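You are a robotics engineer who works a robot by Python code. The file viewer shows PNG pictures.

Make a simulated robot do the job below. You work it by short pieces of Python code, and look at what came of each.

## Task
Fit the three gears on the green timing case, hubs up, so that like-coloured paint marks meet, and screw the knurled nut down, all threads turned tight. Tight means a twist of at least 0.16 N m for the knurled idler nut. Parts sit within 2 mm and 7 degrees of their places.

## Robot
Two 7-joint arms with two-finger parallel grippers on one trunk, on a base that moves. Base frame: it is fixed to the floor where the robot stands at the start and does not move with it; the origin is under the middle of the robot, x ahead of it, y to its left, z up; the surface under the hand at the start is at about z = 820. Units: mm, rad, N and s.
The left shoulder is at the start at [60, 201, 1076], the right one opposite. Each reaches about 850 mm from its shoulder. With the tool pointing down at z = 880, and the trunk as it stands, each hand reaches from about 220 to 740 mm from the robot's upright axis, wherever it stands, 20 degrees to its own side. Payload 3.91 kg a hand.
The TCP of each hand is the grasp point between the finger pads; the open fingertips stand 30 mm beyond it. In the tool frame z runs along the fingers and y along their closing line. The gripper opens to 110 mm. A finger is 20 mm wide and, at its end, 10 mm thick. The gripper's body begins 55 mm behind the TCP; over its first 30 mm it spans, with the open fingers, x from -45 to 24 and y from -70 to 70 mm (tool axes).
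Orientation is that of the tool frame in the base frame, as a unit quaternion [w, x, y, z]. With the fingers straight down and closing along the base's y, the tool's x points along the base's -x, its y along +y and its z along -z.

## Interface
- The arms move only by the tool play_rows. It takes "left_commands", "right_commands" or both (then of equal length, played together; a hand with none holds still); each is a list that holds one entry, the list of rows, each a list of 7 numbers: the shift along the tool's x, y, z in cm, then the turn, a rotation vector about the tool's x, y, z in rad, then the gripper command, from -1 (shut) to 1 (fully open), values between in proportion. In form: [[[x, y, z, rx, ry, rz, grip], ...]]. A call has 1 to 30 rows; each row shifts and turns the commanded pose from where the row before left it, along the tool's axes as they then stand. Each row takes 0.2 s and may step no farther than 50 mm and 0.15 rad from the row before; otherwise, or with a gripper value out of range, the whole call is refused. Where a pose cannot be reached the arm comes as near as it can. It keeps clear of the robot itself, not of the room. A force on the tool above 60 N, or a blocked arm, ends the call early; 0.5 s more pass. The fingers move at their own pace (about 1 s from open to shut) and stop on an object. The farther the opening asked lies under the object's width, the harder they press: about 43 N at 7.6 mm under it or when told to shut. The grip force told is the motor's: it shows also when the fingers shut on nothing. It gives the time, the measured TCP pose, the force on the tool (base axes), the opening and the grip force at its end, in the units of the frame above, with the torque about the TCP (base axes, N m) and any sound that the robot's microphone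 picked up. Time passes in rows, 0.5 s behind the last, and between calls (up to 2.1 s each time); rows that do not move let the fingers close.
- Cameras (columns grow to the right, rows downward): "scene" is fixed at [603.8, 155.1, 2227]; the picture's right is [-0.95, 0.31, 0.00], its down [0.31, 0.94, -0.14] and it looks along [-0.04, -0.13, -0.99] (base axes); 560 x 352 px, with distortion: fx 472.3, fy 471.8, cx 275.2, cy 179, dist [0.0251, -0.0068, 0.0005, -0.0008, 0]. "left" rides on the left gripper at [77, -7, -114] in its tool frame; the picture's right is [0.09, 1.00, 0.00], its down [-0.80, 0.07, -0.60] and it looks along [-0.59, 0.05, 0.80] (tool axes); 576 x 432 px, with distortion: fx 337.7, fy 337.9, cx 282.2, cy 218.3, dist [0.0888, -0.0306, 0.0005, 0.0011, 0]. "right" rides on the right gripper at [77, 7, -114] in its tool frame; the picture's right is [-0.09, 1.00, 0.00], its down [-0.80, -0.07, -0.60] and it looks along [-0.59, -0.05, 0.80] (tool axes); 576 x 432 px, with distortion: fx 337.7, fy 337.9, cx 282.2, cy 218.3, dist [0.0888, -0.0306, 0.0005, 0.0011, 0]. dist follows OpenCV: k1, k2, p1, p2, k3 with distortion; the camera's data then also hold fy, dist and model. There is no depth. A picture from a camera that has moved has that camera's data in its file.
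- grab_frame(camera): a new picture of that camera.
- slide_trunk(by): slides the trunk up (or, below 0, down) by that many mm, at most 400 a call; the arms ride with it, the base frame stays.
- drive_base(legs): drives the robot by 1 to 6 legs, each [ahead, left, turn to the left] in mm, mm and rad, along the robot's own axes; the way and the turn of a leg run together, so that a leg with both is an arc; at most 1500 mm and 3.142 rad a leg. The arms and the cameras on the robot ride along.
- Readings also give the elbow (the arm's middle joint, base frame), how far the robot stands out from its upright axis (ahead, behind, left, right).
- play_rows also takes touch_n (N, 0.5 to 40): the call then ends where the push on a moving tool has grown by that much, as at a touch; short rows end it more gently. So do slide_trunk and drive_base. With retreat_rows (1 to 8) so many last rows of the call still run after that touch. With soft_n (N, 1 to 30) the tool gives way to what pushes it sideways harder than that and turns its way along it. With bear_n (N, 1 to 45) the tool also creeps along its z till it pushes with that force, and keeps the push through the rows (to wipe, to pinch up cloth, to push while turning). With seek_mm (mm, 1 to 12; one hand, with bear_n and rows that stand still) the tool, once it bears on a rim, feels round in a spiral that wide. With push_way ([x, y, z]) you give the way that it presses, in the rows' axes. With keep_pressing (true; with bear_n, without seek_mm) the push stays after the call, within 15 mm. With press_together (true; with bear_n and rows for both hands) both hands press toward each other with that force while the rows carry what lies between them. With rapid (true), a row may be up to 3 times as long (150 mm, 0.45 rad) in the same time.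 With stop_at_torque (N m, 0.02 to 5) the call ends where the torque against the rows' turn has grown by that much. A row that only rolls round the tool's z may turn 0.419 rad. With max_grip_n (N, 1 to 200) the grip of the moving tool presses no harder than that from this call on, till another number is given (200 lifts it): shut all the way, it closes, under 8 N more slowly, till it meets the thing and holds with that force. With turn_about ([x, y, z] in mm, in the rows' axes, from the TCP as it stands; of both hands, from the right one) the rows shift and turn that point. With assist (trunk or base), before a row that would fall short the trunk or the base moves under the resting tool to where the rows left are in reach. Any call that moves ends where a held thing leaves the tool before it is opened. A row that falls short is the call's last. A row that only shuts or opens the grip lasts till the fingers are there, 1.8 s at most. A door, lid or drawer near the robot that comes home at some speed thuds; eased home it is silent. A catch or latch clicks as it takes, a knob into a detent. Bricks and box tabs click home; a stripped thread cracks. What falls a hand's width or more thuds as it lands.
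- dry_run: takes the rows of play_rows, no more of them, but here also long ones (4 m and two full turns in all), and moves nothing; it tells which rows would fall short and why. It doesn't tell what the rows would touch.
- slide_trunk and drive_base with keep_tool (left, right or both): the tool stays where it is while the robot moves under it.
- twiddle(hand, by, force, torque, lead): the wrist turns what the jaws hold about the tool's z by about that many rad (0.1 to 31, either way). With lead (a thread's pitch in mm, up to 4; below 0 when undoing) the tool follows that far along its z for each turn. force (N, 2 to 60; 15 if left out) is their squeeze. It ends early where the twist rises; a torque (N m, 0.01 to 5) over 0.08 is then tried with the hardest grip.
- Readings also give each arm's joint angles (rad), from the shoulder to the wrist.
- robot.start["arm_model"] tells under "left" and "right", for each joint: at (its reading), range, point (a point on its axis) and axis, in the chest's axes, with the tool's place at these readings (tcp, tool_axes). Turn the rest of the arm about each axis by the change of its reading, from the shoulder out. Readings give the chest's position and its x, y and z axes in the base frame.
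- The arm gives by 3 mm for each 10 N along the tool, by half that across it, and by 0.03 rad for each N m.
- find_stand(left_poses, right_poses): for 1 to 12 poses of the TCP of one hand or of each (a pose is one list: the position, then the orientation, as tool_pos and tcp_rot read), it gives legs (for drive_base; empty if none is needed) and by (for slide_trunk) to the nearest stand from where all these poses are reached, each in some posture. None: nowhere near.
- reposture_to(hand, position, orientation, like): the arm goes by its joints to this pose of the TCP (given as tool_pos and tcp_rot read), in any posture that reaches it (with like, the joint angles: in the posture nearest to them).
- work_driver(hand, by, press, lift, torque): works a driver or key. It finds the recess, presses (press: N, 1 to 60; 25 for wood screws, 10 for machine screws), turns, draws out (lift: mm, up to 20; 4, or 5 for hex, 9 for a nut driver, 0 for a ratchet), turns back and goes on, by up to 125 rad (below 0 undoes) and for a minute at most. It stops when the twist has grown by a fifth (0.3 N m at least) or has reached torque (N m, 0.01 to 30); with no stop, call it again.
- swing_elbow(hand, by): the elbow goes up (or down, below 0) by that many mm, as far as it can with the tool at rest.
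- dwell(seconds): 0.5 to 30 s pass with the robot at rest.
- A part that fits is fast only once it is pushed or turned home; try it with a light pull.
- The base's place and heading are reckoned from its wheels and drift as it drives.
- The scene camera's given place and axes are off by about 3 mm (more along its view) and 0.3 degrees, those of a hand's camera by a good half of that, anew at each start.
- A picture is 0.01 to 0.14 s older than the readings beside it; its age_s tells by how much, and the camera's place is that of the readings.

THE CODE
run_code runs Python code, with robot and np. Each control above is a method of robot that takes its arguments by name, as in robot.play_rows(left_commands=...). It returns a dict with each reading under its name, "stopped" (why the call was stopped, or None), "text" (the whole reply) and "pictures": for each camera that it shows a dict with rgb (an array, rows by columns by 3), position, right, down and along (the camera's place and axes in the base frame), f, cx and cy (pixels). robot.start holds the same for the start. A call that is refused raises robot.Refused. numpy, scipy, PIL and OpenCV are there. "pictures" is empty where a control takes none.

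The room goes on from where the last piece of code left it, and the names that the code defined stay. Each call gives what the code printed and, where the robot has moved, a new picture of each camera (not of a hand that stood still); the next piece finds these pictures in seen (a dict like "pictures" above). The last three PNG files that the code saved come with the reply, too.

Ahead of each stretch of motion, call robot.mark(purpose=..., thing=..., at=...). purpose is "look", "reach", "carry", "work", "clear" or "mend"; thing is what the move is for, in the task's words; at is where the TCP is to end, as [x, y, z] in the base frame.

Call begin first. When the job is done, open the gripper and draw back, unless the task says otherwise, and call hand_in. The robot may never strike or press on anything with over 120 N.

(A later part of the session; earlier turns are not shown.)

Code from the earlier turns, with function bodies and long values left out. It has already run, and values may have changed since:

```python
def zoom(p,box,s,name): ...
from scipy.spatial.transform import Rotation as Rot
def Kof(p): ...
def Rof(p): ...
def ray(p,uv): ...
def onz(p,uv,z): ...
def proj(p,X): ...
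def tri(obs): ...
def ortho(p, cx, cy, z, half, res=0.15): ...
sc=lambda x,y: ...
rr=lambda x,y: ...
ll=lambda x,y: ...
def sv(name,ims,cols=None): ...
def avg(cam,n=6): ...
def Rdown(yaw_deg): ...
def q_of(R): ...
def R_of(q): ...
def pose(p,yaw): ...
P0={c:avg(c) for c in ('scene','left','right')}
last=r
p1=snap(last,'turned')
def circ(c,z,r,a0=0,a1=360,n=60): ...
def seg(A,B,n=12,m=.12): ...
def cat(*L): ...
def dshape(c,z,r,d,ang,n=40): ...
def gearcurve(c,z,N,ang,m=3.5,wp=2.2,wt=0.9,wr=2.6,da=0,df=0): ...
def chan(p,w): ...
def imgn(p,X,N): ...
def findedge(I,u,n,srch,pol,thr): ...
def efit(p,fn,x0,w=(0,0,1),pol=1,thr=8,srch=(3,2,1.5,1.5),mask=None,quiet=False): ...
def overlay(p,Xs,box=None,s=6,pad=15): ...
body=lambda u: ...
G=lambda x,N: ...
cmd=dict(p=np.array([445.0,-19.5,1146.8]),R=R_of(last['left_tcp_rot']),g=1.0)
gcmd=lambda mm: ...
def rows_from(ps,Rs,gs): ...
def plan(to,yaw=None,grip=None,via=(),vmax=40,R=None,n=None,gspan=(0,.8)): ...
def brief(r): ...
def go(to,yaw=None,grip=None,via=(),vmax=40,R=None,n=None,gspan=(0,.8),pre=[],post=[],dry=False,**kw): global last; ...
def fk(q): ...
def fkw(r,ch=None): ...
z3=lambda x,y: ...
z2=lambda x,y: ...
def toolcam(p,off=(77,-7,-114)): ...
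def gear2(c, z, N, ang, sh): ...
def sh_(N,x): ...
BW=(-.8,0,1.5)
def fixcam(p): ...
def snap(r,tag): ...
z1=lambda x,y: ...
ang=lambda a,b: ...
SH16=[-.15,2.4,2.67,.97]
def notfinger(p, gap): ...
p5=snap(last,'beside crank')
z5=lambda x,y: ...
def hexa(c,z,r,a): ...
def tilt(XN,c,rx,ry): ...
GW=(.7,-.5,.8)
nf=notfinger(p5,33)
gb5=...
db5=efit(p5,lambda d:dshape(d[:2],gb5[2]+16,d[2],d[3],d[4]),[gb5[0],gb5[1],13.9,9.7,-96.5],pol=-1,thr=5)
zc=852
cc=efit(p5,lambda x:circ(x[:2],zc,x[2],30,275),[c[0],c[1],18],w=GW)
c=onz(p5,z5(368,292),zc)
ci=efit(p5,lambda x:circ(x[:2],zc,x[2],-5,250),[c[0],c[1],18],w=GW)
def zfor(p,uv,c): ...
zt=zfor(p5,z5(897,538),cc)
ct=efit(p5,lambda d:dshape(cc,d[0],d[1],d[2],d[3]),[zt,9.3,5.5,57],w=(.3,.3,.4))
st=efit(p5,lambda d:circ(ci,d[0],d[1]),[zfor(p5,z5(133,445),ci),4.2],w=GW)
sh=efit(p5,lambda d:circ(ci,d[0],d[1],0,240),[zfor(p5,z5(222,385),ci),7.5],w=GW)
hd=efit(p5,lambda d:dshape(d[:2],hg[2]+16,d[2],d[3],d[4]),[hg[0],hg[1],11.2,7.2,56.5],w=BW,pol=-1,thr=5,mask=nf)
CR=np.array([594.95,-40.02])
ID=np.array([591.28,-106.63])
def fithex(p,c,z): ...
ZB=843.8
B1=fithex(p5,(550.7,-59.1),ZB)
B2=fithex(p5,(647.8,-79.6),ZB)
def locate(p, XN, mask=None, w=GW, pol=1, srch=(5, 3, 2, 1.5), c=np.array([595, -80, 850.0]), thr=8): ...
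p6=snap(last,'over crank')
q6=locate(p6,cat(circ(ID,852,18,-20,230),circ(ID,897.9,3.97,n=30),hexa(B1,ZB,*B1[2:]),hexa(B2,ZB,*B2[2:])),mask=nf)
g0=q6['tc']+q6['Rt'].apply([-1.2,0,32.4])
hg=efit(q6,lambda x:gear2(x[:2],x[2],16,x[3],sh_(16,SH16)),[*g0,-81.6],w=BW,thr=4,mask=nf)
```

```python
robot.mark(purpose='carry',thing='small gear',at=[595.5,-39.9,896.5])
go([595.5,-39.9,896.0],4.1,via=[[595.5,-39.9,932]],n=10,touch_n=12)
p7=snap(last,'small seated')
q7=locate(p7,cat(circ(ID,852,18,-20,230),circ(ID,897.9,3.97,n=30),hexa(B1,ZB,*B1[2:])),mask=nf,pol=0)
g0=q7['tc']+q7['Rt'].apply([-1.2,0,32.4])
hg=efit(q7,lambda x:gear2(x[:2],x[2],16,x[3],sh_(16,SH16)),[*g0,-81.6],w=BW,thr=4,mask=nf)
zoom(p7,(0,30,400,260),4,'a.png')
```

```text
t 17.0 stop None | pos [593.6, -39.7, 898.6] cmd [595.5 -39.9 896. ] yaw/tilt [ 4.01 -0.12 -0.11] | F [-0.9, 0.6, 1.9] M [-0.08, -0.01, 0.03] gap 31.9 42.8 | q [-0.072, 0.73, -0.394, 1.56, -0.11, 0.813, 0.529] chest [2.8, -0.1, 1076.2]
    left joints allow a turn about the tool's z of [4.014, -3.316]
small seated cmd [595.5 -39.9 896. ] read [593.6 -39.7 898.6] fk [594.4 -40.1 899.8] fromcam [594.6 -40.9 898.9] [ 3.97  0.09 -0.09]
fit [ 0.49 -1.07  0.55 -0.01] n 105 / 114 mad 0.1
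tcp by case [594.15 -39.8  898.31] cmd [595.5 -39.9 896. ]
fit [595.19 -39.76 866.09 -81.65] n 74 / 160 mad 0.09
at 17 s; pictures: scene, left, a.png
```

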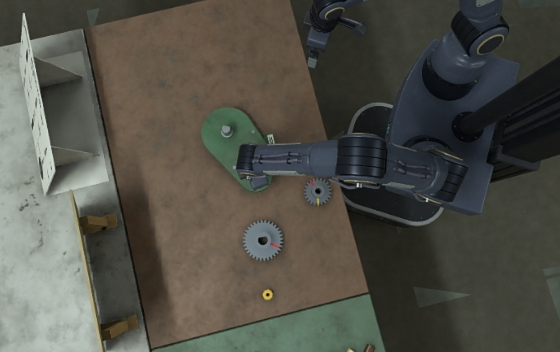

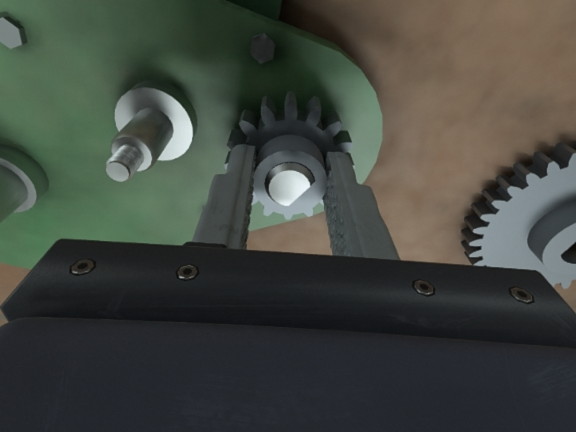

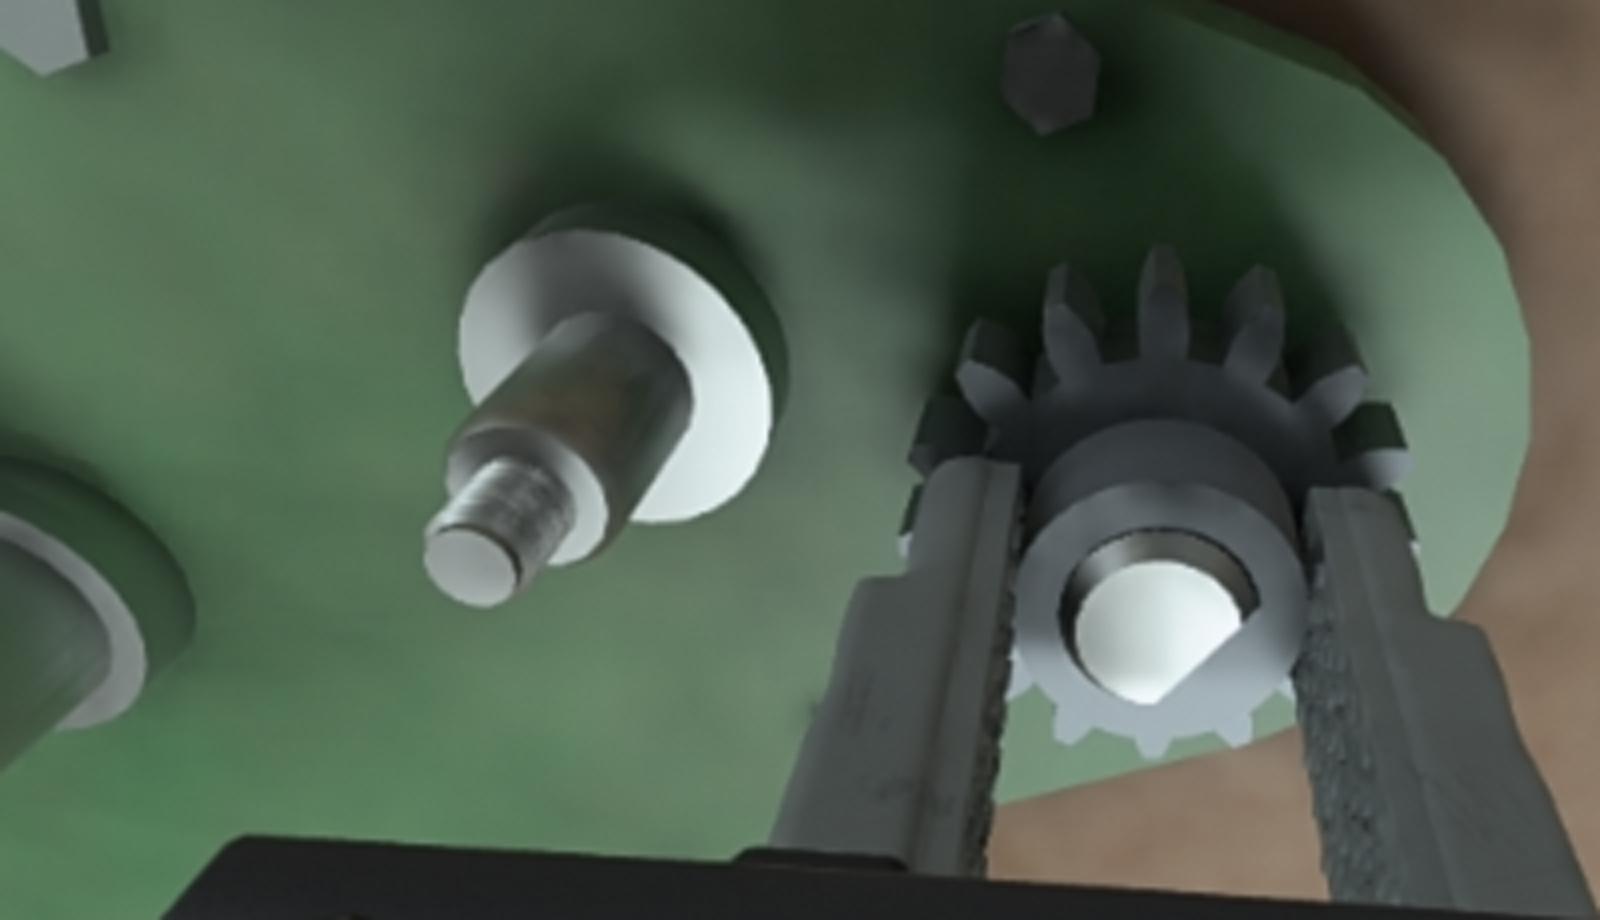

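```python
t=efit(p5,lambda t:circ((589.52,18.3),t[0],11.2,-35,0,14),[899.5],w=(.4,.3,.3)); print('thickness',912.76-t[0])
t=efit(p5,lambda t:cat(*[circ((589.54,18.4),t[0],31.35,a-1,a+1,3) for a in -82.11-22.5*np.arange(3,7)]),[899.5],w=(.4,.3,.3),pol=-1); print('thickness',912.76-t[0])
B3=fithex(q6,onz(q6,(53.5,22),ZB),ZB)
fithex(p1,B3,ZB)
cm=efit(q6,lambda x:circ(x[:2],852,x[2],25,215),[638.9,-189.7,18],w=GW)
cm1=efit(p1,lambda x:circ(x[:2],852,x[2],40,235),[638.9,-189.7,18],w=GW)
cm7=efit(q7,lambda x:circ(x[:2],852,18,30,150),cm[:2],w=GW)
cmb=efit(q6,lambda x:circ(cm,852,x[0],45,150),[13.7],w=GW,pol=-1,thr=3)
cmt=efit(q6,lambda x:circ(x[:2],886.2,x[2],-30,170),[*cm[:2],11.8],w=GW,thr=2,srch=(2,1.5,1.5))
print(np.linalg.norm(cm[:2]-ID),ang(cm,ID),ang(ID,CR)-ang(ID,cm))
# cam shaft flat
cf=efit(p1,lambda d:dshape(d[:2],886.2,11.8,d[2],d[3]),[*cm[:2],8,-118],w=GW,mask=body,srch=(1.5,1.5,1.2))
pr=P0['right']; c=onz(pr,rr(159,993),886.2)
cf2=efit(pr,lambda d:dshape(d[:2],886.2,d[2],d[3],d[4]),[c[0],c[1],12,8,-118],w=(.7,-.3,.6))
c=onz(pr,rr(620,853),886.2)
cf3=efit(pr,lambda d:dshape(d[:2],886.2,d[2],d[3],d[4]),[c[0],c[1],9.2,5.8,57],w=(.7,-.3,.6))
gb6=efit(q6,lambda x:gear2(x[:2],x[2],32,x[3],sh_(32,x[4:])),gb5,w=BW,mask=body)
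db6=efit(q6,lambda d:dshape(d[:2],gb6[2]+16,d[2],d[3],d[4]),[gb6[0],gb6[1],14.2,9.7,-98],pol=-1,thr=5)
sv('a.png',overlay(q6,cat(circ(cm,852,18),dshape(cm,886.2,11.8,8,-118),dshape(cm,852,cmb[0],9.3,-118))[0],box=(0,110,100,220),s=8))
sv('b.png',overlay(p5,cat(gear2(gb5[:2],gb5[2],32,gb5[3],sh_(32,gb5[4:])),dshape(db5,gb5[2]+16,*db5[2:]),circ(db5,gb5[2]+16,24))[0],s=6))
sv('c.png',[ortho(p5,631.5,152.3,846,25,.08),ortho(p1,631,151,846,25,.08),ortho(p1,cm[0],cm[1],886.2,25,.08)])
```

```text
fit [899.02] n 14 / 14 mad 0.07
thickness 13.736809304566009
fit [898.62] n 9 / 12 mad 0.09
thickness 14.141117290735679
hex [ 564.02 -167.53    6.24   56.76] 0.08
hex [ 563.94 -167.61    6.15   -1.91] 0.07
fit [ 638.19 -189.14   18.02] n 60 / 60 mad 0.05
fit [ 637.9  -189.22   18.02] n 57 / 60 mad 0.08
fit [ 638.07 -189.03] n 60 / 60 mad 0.06
fit [13.89] n 60 / 60 mad 0.08
fit [ 638.15 -189.17   12.07] n 47 / 60 mad 0.08
94.9134630314297 119.6173335589686 147.22903902065184
fit [ 637.71 -188.98    8.18 -117.33] n 34 / 60 mad 0.05
fit [ 634.34 -200.91   14.25    6.2  -117.69] n 60 / 60 mad 0.21
fit [595.71 -49.38   9.43   6.33  56.54] n 60 / 60 mad 0.03
fit [631.62 152.74 829.58 144.66   0.68   3.17   2.81   1.19] n 204 / 320 mad 0.08
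fit [631.76 153.04  14.38   9.62 -98.92] n 54 / 60 mad 0.05
at 17 s; pictures: a.png, b.png, c.png
```

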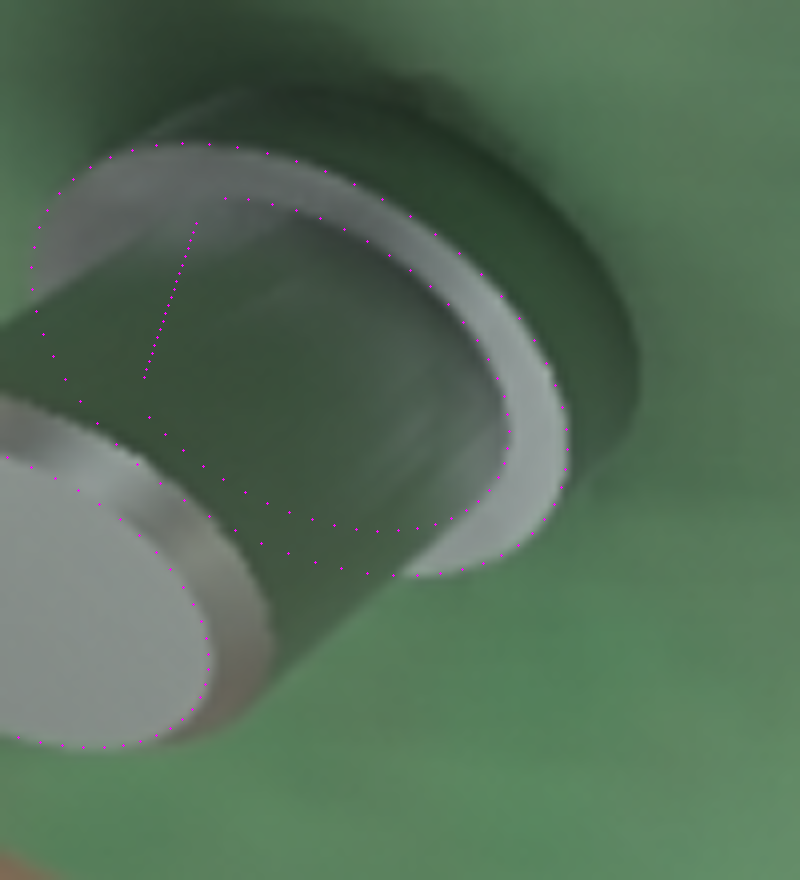

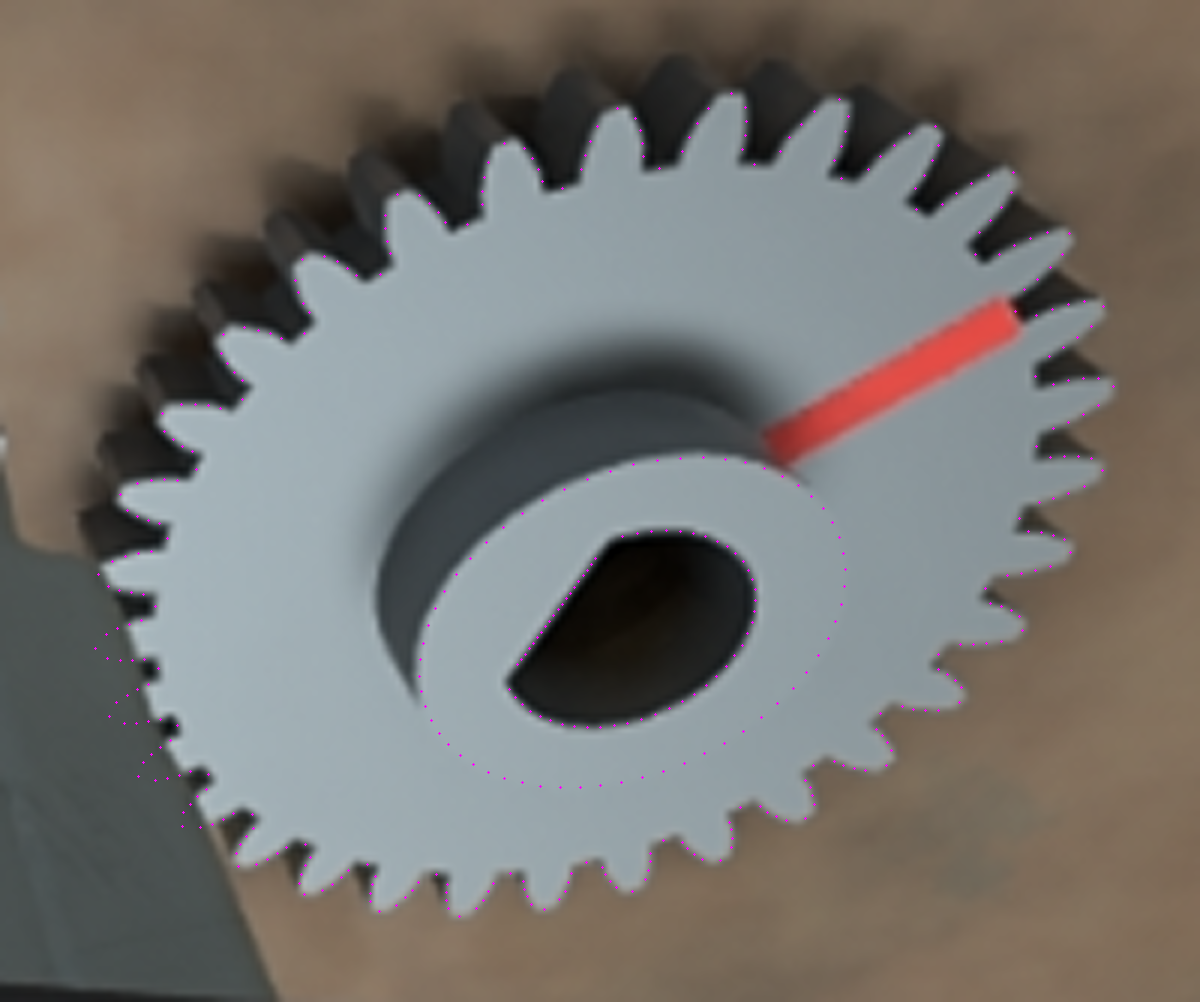

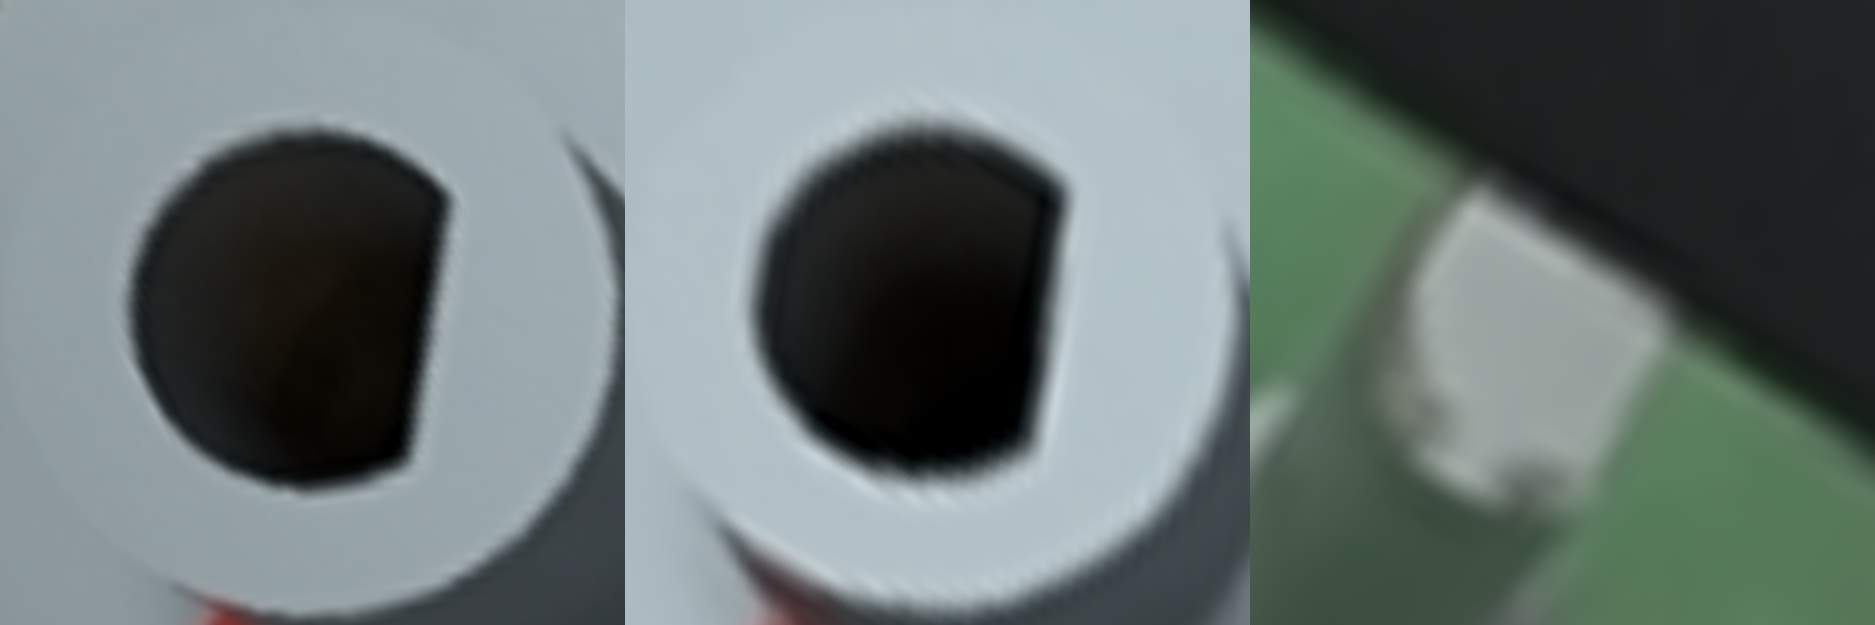

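```python
CM=np.array([638.1,-189.1])
robot.mark(purpose='clear',thing='small gear',at=[595.5,-39.9,925])
go([595.5,-39.9,925],4.1,gcmd(50),gspan=(-1,1),n=3,pre=[[0,0,0,0,0,0,gcmd(50)]])
robot.mark(purpose='reach',thing='big gear',at=[632,151.5,888])
go([632,151.5,888],24.4,gcmd(70),via=[[597,-30,945],[630,140,930]],gspan=(.2,1))
p8=snap(last,'above big')
SH32=[.15,3.18,2.81,1.16]
x=efit(p8,lambda x:gear2(x[:2],x[2],32,x[3],sh_(32,x[4:])),[630.6,151.3,832,144.66,*SH32],w=BW,mask=notfinger(p8,71),srch=(4,3,2,1.5))
d=efit(p8,lambda d:dshape(d[:2],x[2]+16,d[2],d[3],d[4]),[x[0],x[1],14.2,9.7,-98.9],pol=-1,thr=5)
print('gear - tcp',x[:3]-p8['tc'])
zoom(p8,(130,0,460,260),4,'a.png')
```

```text
t 19.8 stop None | pos [595.8, -40.0, 923.8] cmd [595.5 -39.9 925. ] yaw/tilt [ 3.9   0.11 -0.  ] | F [0.3, -0.2, -0.6] M [-0.02, 0.0, 0.0] gap 49.9 0.1 | q [-0.094, 0.682, -0.401, 1.543, -0.117, 0.885, 0.532] chest [3.1, -0.1, 1076.1]
    left joints allow a turn about the tool's z of [4.014, -3.316]
t 22.1 stop None | pos [630.8, 153.0, 890.4] cmd [632.  151.5 888. ] yaw/tilt [24.37  0.11 -0.02] | F [0.4, -0.1, 0.4] M [0.0, -0.02, 0.01] gap 70.0 0.1 | q [0.288, 0.632, -0.478, 1.545, 0.0, 0.803, 0.379] chest [3.1, 0.3, 1076.1]
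    left joints allow a turn about the tool's z of [4.014, -3.316]
above big cmd [632.  151.5 888. ] read [630.8 153.  890.4] fk [630.2 154.  890.8] fromcam [628.8 153.8 889.3] [24.47  0.24  0.08]
fit [629.84 151.23 830.11 144.71   0.57   3.11   2.8    1.1 ] n 249 / 320 mad 0.08
fit [629.94 151.22  14.4    9.72 -98.74] n 60 / 60 mad 0.05
gear - tcp [  1.04043518  -2.59227077 -59.15740202]
at 22 s; pictures: scene, left, a.png
```

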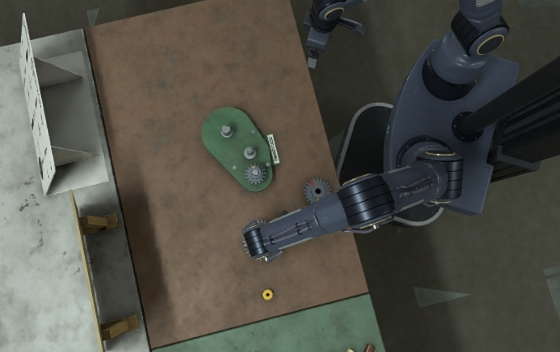

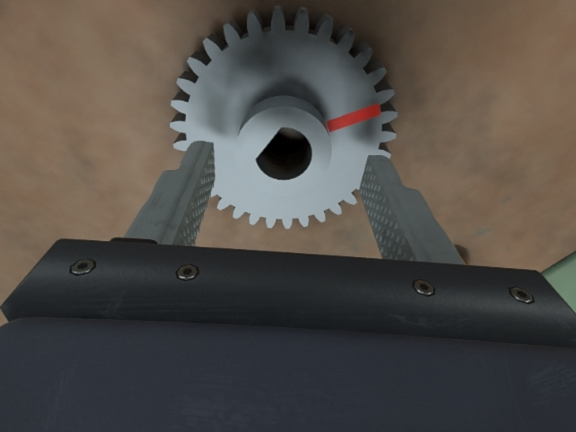

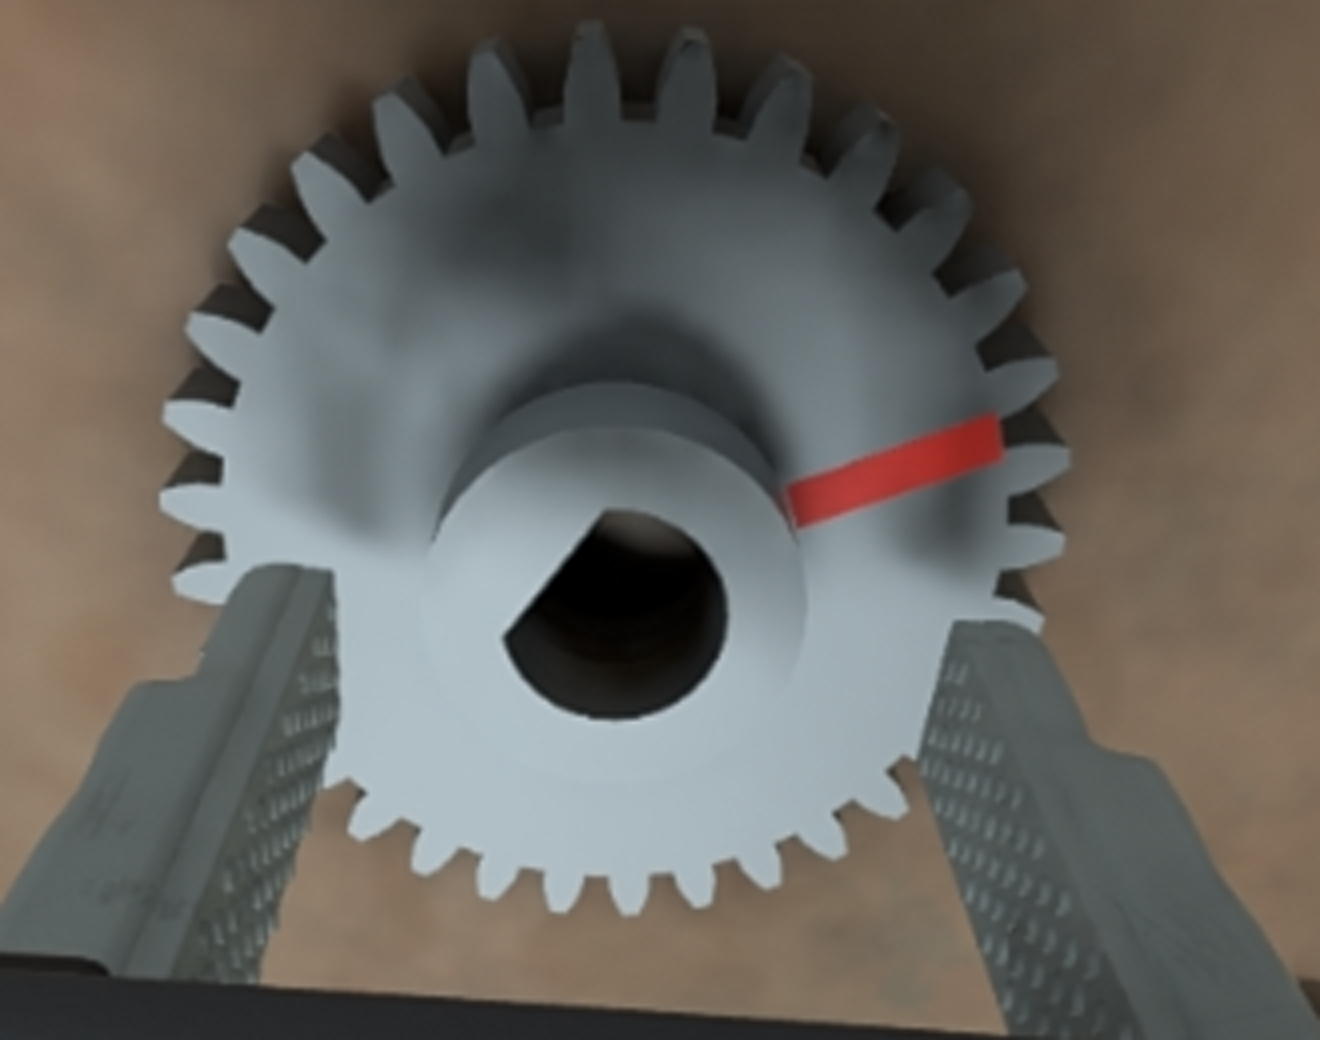

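```python
to=cmd['p']+[0.5,-2.7,-25.5]
robot.mark(purpose='reach',thing='big gear',at=to.tolist())
go(to,24.4,gcmd(60),n=4,post=[[0,0,0,0,0,0,-1]])
p9=snap(last,'big gripped')
nfb=notfinger(p9,48)
x=efit(p9,lambda x:gear2(x[:2],x[2],32,x[3],sh_(32,x[4:])),[*(p9['tc']+[0,0,-32.3]),144.7,*SH32],w=BW,mask=nfb,srch=(4,3,2,1.5))
d=efit(p9,lambda d:dshape(d[:2],x[2]+16,d[2],d[3],d[4]),[x[0],x[1],14.2,9.7,-98.9],pol=-1,thr=5)
print('in tool',p9['Rt'].inv().apply(x[:3]-p9['tc']))
```

```text
t 24.4 stop None | pos [631.7, 149.9, 863.4] cmd [632.5 148.8 862.5] yaw/tilt [24.6   0.05  0.22] | F [-0.9, 1.6, 3.6] M [-0.08, -0.07, -0.04] gap 47.4 42.9 | q [0.305, 0.689, -0.468, 1.543, 0.014, 0.747, 0.382] chest [2.9, 0.4, 1076.1]
    left joints allow a turn about the tool's z of [4.014, -3.316]
big gripped cmd [632.5 148.8 862.5] read [631.7 149.9 863.4] fk [631.6 150.5 865.4] fromcam [630.9 150.5 863. ] [24.72  0.04  0.16]
fit [631.18 150.73 829.95 144.57   0.45   3.09   2.78   1.11] n 208 / 320 mad 0.07
fit [631.27 150.78  14.37   9.75 -98.81] n 60 / 60 mad 0.04
in tool [-0.30585849  0.03708053 33.00948656]
at 24 s; pictures: scene, left
```

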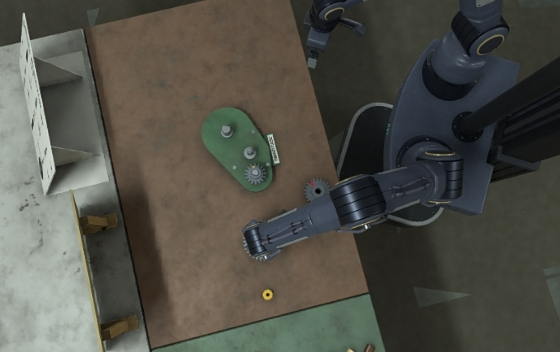

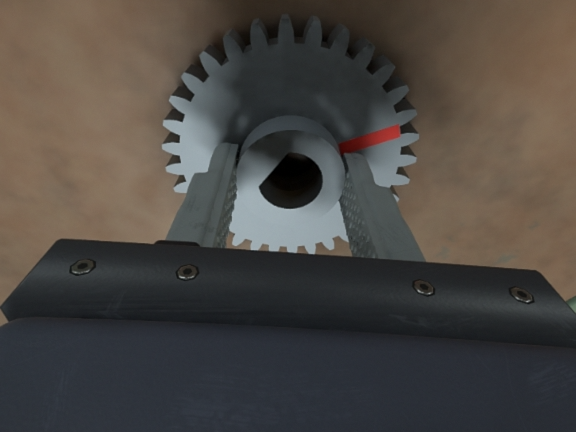

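```python
to=np.array([639.2,-190.6,937]); via=[[632.5,148.8,975],[639,-130,975],[639.2,-190.6,972]]
rows,ps,_,_=plan(to,5.3,via=via,vmax=36)
dd=np.linalg.norm(ps[:,:2]-ID,axis=1); print('lowest gear bottom near stud',(ps[dd<72,2]-47).min(),len(rows))
print(robot.dry_run(left_commands=[rows])['text'])
robot.mark(purpose='carry',thing='big gear',at=to.tolist())
go(to,5.3,via=via,vmax=36)
p10=snap(last,'over cam')
zoom(p10,(130,0,576,260),4,'a.png')
```

```text
lowest gear bottom near stud 927.1053811678412 19
every row is in reach
t 28.7 stop None | pos [638.1, -189.6, 937.3] cmd [ 639.2 -190.6  937. ] yaw/tilt [5.39 0.13 0.22] | F [0.1, 0.4, -10.7] M [0.01, 0.01, -0.01] gap 47.4 42.4 | q [-0.185, 1.012, -0.344, 0.972, -0.065, 1.183, 0.723] chest [3.9, -1.8, 1077.0]
    left joints allow a turn about the tool's z of [4.014, -2.618]
over cam cmd [ 639.2 -190.6  937. ] read [ 638.1 -189.6  937.3] fk [ 638.7 -190.7  940.2] fromcam [ 637.6 -189.8  938.6] [5.33 0.19 0.12]
at 29 s; pictures: scene, left, a.png
```

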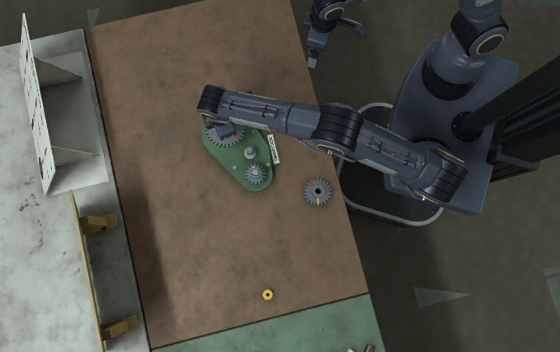

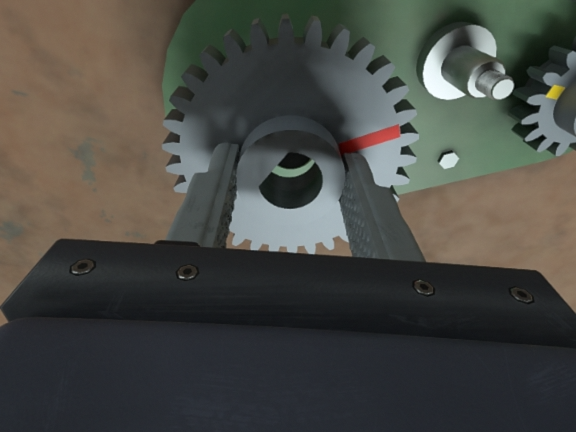

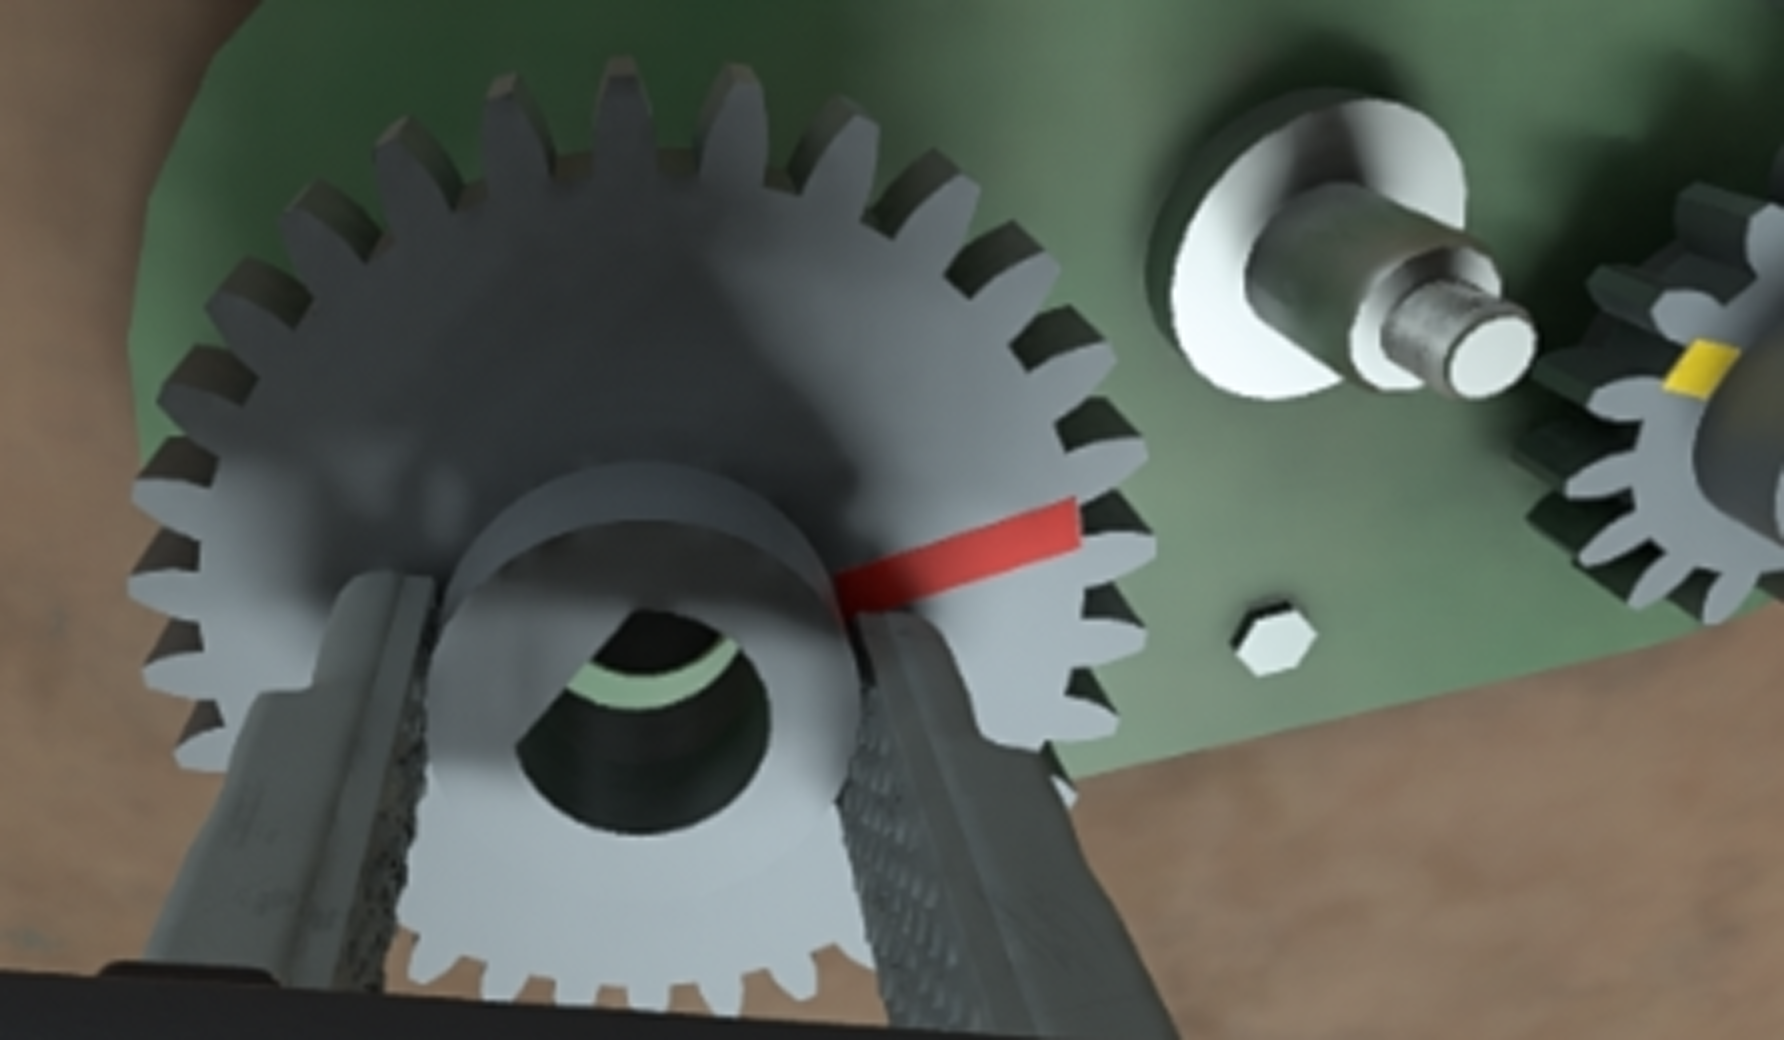

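```python
q10=locate(p10,cat(circ(ID,852,18,135,395),circ(ID,897.9,3.97,n=30),hexa(B2,ZB,*B2[2:])),mask=nfb)
SH32=[.25,3.1,2.78,1.11]
g0=q10['tc']+q10['Rt'].apply([-.1,0,32.6])
hg=efit(q10,lambda x:gear2(x[:2],x[2],32,x[3],sh_(32,SH32)),[*g0,125.2],w=(0,-.7,1.6),thr=4,mask=nfb)
efit(q10,lambda x:tilt(gear2(x[:2],x[2],32,x[3],sh_(32,SH32)),x[:3],x[4],x[5]),[*hg,0,0],w=(0,-.7,1.6),thr=4,mask=nfb)
hd=efit(q10,lambda d:dshape(d[:2],hg[2]+16,d[2],d[3],d[4]),[hg[0],hg[1],14.3,9.7,-118],pol=0,thr=5,srch=(1.5,1.5))
bb=efit(q10,lambda d:circ(d,hg[2]-14,hd[2],-30,50,30),hg[:2],w=(0,1,0))
ss=efit(q10,lambda d:circ(d,886.2,12.1,-20,50,30),CM,w=(0,1,0),pol=-1)
sg=efit(q10,lambda x:gear2(x[:2],866.1,16,x[2],sh_(16,SH16)),[*CR,-81.6],w=(0,-.7,1.6),thr=4)
print('mark',hg[3]-5.625,'want',ang(CM,ID),'offset',CM-hg[:2],ss-bb,'in tool',q10['Rt'].inv().apply(hg[:3]-q10['tc']))
```

```text
fit [-1.32  0.26  1.96  0.18] n 113 / 114 mad 0.12
tcp by case [ 638.61 -190.24  936.63] cmd [ 639.2 -190.6  937. ]
fit [ 638.6  -190.14  904.05  124.97] n 209 / 320 mad 0.11
fit [ 638.56 -190.15  904.09  124.97   -0.05    0.18] n 209 / 320 mad 0.09
fit [ 638.68 -190.13   14.33    9.77 -118.43] n 60 / 60 mad 0.07
fit [ 638.64 -190.13] n 30 / 30 mad 0.07
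fit [ 637.82 -189.1 ] n 30 / 30 mad 0.08
fit [595.21 -39.61 -81.82] n 65 / 160 mad 0.08
mark 119.34825458185328 want 119.58451318418714 offset [-0.49706413  1.0351291 ] [-0.81998091  1.02703106] in tool [-0.09100879  0.02354497 32.58070051]
at 29 s; pictures: none, as the robot has not moved
```

```python
a=cmd['p']+[-0.7,1.03,0]; to=a+[0,0,-41]
robot.mark(purpose='carry',thing='big gear',at=to.tolist())
go(to,5.7,via=[a+[0,0,-1.5],a+[0,0,-4]],n=11,touch_n=18)
p11=snap(last,'big seated')
q11=locate(p11,cat(circ(ID,852,18,135,395),circ(ID,897.9,3.97,n=30),hexa(B2,ZB,*B2[2:])),mask=nfb,srch=(7,5,3,2,1.5))
g0=q11['tc']+q11['Rt'].apply([-.1,0,32.6])
hg=efit(q11,lambda x:gear2(x[:2],x[2],32,x[3],sh_(32,SH32)),[*g0,125.2],w=(0,-.7,1.6),thr=4,mask=nfb)
zoom(p11,(130,0,576,260),4,'a.png')
```

```text
t 31.3 stop None | pos [638.2, -190.8, 898.5] cmd [ 638.5 -189.6  896. ] yaw/tilt [ 5.5  -0.1   0.35] | F [2.2, 1.0, -5.1] M [0.13, 0.0, 0.03] gap 47.4 42.2 | q [-0.162, 1.065, -0.342, 0.998, -0.063, 1.1, 0.721] chest [3.8, -1.6, 1077.1]
    left joints allow a turn about the tool's z of [4.014, -2.618]
big seated cmd [ 638.5 -189.6  896. ] read [ 638.2 -190.8  898.5] fk [ 639.  -188.9  900.7] fromcam [ 638.3 -189.9  898. ] [ 5.3  -0.02  0.19]
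fit [-0.17 -0.59  0.55  0.14] n 107 / 114 mad 0.13
tcp by case [ 638.17 -189.37  897.43] cmd [ 638.5  -189.57  896.  ]
fit [ 638.21 -189.24  864.91  124.96] n 217 / 320 mad 0.09
at 31 s; pictures: scene, left, a.png
```

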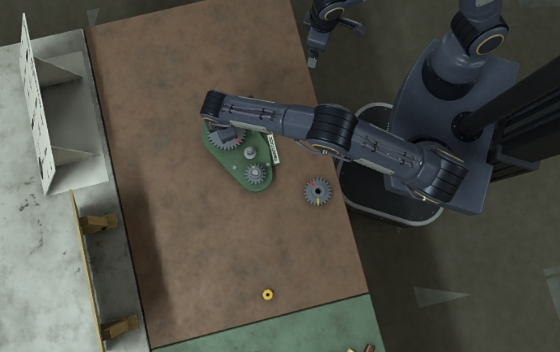

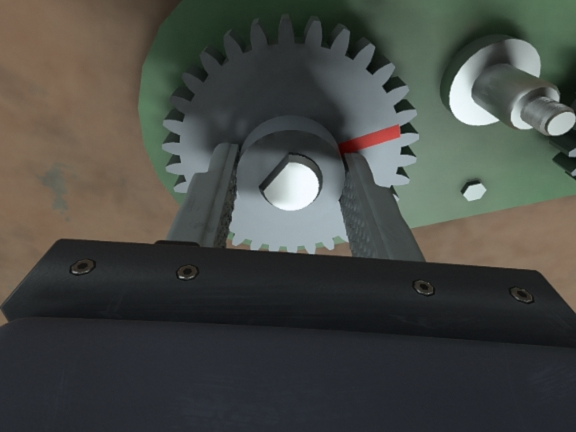

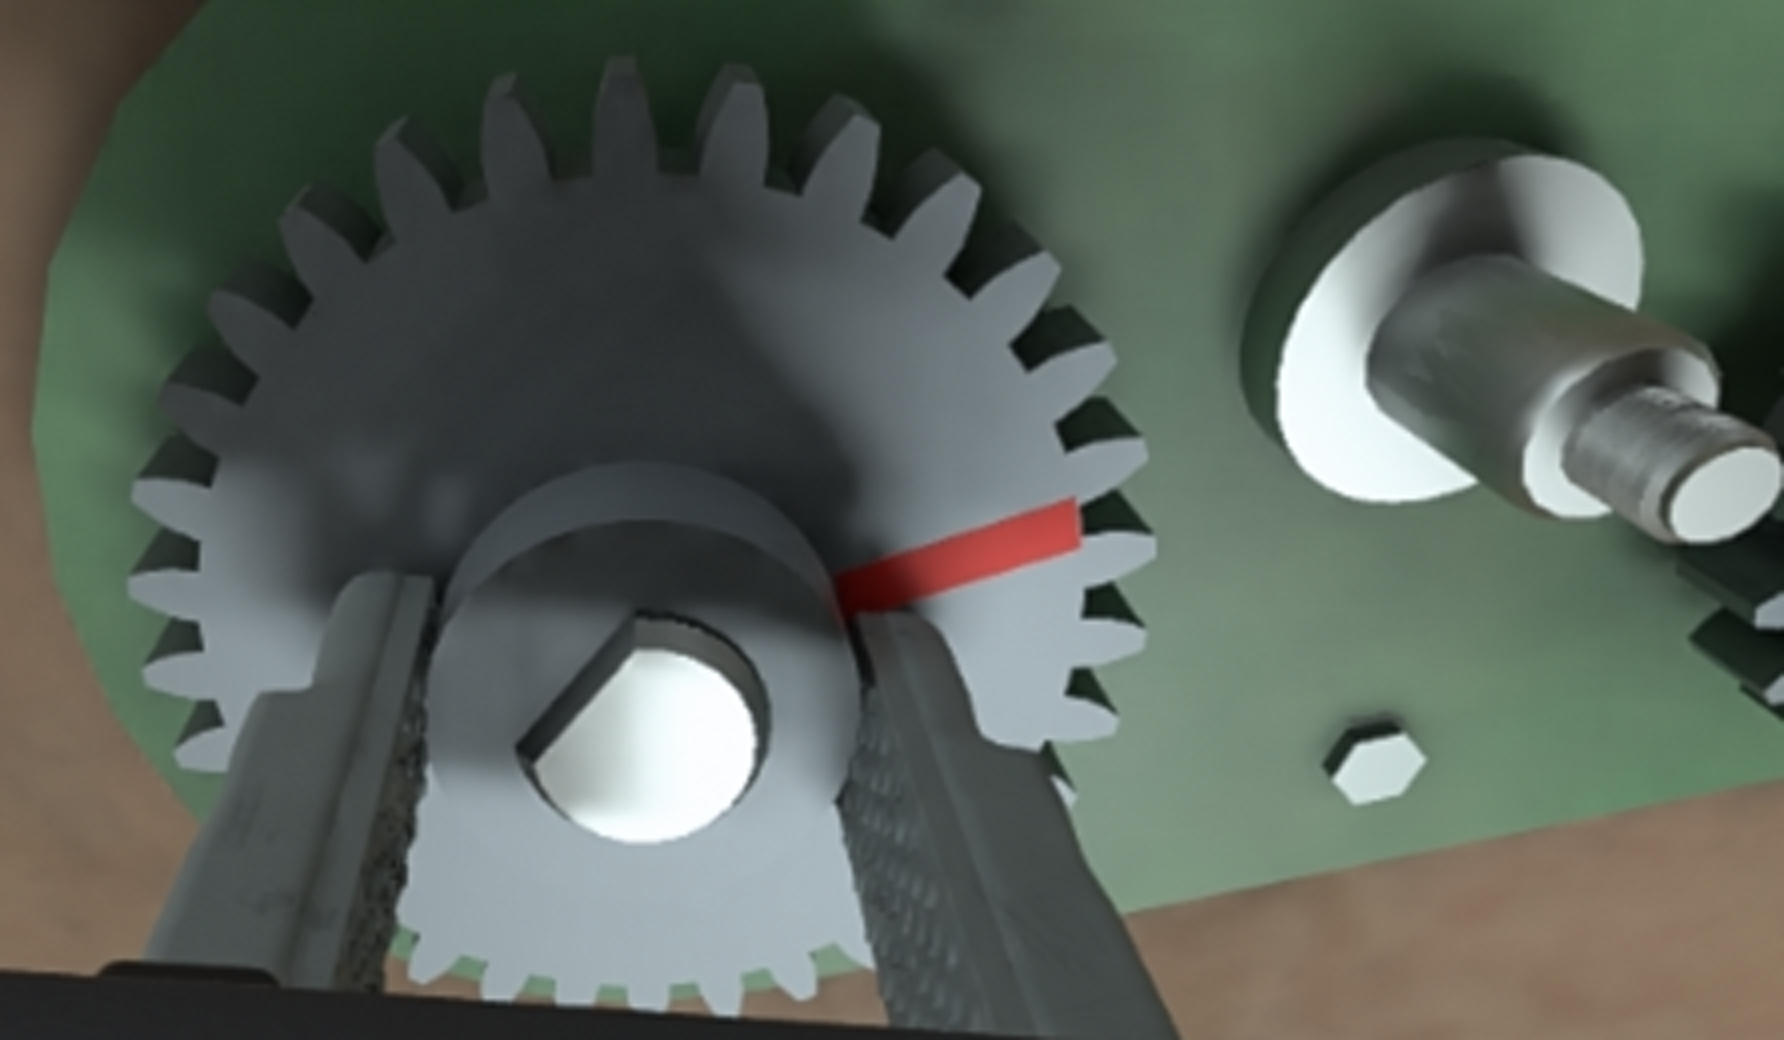

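```python
a=cmd['p'].copy(); to=np.array([433,60.5,888]); via=[[a[0],a[1],965],[560,-95,965],[436,57,935]]
rows,ps,_,_=plan(to,-45,via=via,vmax=38); print(ps.round())
print(robot.dry_run(left_commands=[rows])['text'])
robot.mark(purpose='clear',thing='big gear',at=[a[0],a[1],926])
go([a[0],a[1],926],None,gcmd(62),gspan=(-1,1),n=3,pre=[[0,0,0,0,0,0,gcmd(62)]])
robot.mark(purpose='reach',thing='idler gear',at=to.tolist())
go(to,-45,via=[[a[0]-3,a[1]+3,960],[560,-95,962],[436,57,935]],vmax=38)
p12=snap(last,'above idler')
SH22=[0,2.8,2.72,1.05]
x=efit(p12,lambda x:gear2(x[:2],x[2],22,x[3],sh_(22,SH22)),[432.5,61.5,832,74.2],w=BW,mask=notfinger(p12,63),srch=(5,4,3,2,1.5),thr=5)
x=efit(p12,lambda x:gear2(x[:2],x[2],22,x[3],sh_(22,x[4:])),[*x,*SH22],w=BW,mask=notfinger(p12,63),thr=5)
d=efit(p12,lambda d:circ(d[:2],x[2]+16,d[2]),[x[0],x[1],9.3],pol=-1,thr=5)
print('gear - tcp',x[:3]-p12['tc'])
zoom(p12,(130,0,460,260),4,'a.png')
```

```text
[[ 638. -190.  900.]
 [ 638. -190.  912.]
 [ 638. -190.  930.]
 [ 633. -183.  951.]
 [ 617. -164.  963.]
 [ 597. -140.  965.]
 [ 575. -113.  964.]
 [ 553.  -86.  961.]
 [ 530.  -58.  957.]
 [ 508.  -31.  952.]
 [ 487.   -5.  947.]
 [ 467.   19.  941.]
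 [ 450.   40.  932.]
 [ 437.   55.  920.]
 [ 434.   59.  904.]
 [ 433.   60.  892.]
 [ 433.   60.  888.]]
every row is in reach
t 33.6 stop None | pos [636.5, -190.2, 927.5] cmd [ 638.5 -189.6  926. ] yaw/tilt [5.84 0.12 0.11] | F [0.0, 0.0, 0.7] M [0.02, -0.01, -0.03] gap 62.0 0.0 | q [-0.182, 1.028, -0.344, 0.983, -0.063, 1.159, 0.733] chest [1.5, -1.0, 1075.8]
    left joints allow a turn about the tool's z of [4.014, -2.618]
t 36.8 stop None | pos [431.2, 62.1, 889.2] cmd [433.   60.5 888. ] yaw/tilt [-44.92   0.19  -0.17] | F [-0.4, 0.1, -0.2] M [-0.01, -0.06, 0.0] gap 62.0 0.1 | q [-0.007, 0.358, -0.363, 2.267, -0.464, 0.468, -0.096] chest [1.6, -0.2, 1076.3]
    left joints allow a turn about the tool's z of [3.316, -4.538]
above idler cmd [433.   60.5 888. ] read [431.2  62.1 889.2] fk [430.5  62.3 890.7] fromcam [431.6  60.7 888.2] [-44.93   0.2   -0.12]
fit [433.31  59.48 830.65  74.16] n 195 / 220 mad 0.09
fit [433.94  59.   828.91  74.16   0.37   2.78   2.78   1.09] n 195 / 220 mad 0.09
fit [434.04  58.88   9.25] n 60 / 60 mad 0.05
gear - tcp [  2.38603792  -1.7414896  -59.28839987]
at 37 s; pictures: scene, left, a.png
```

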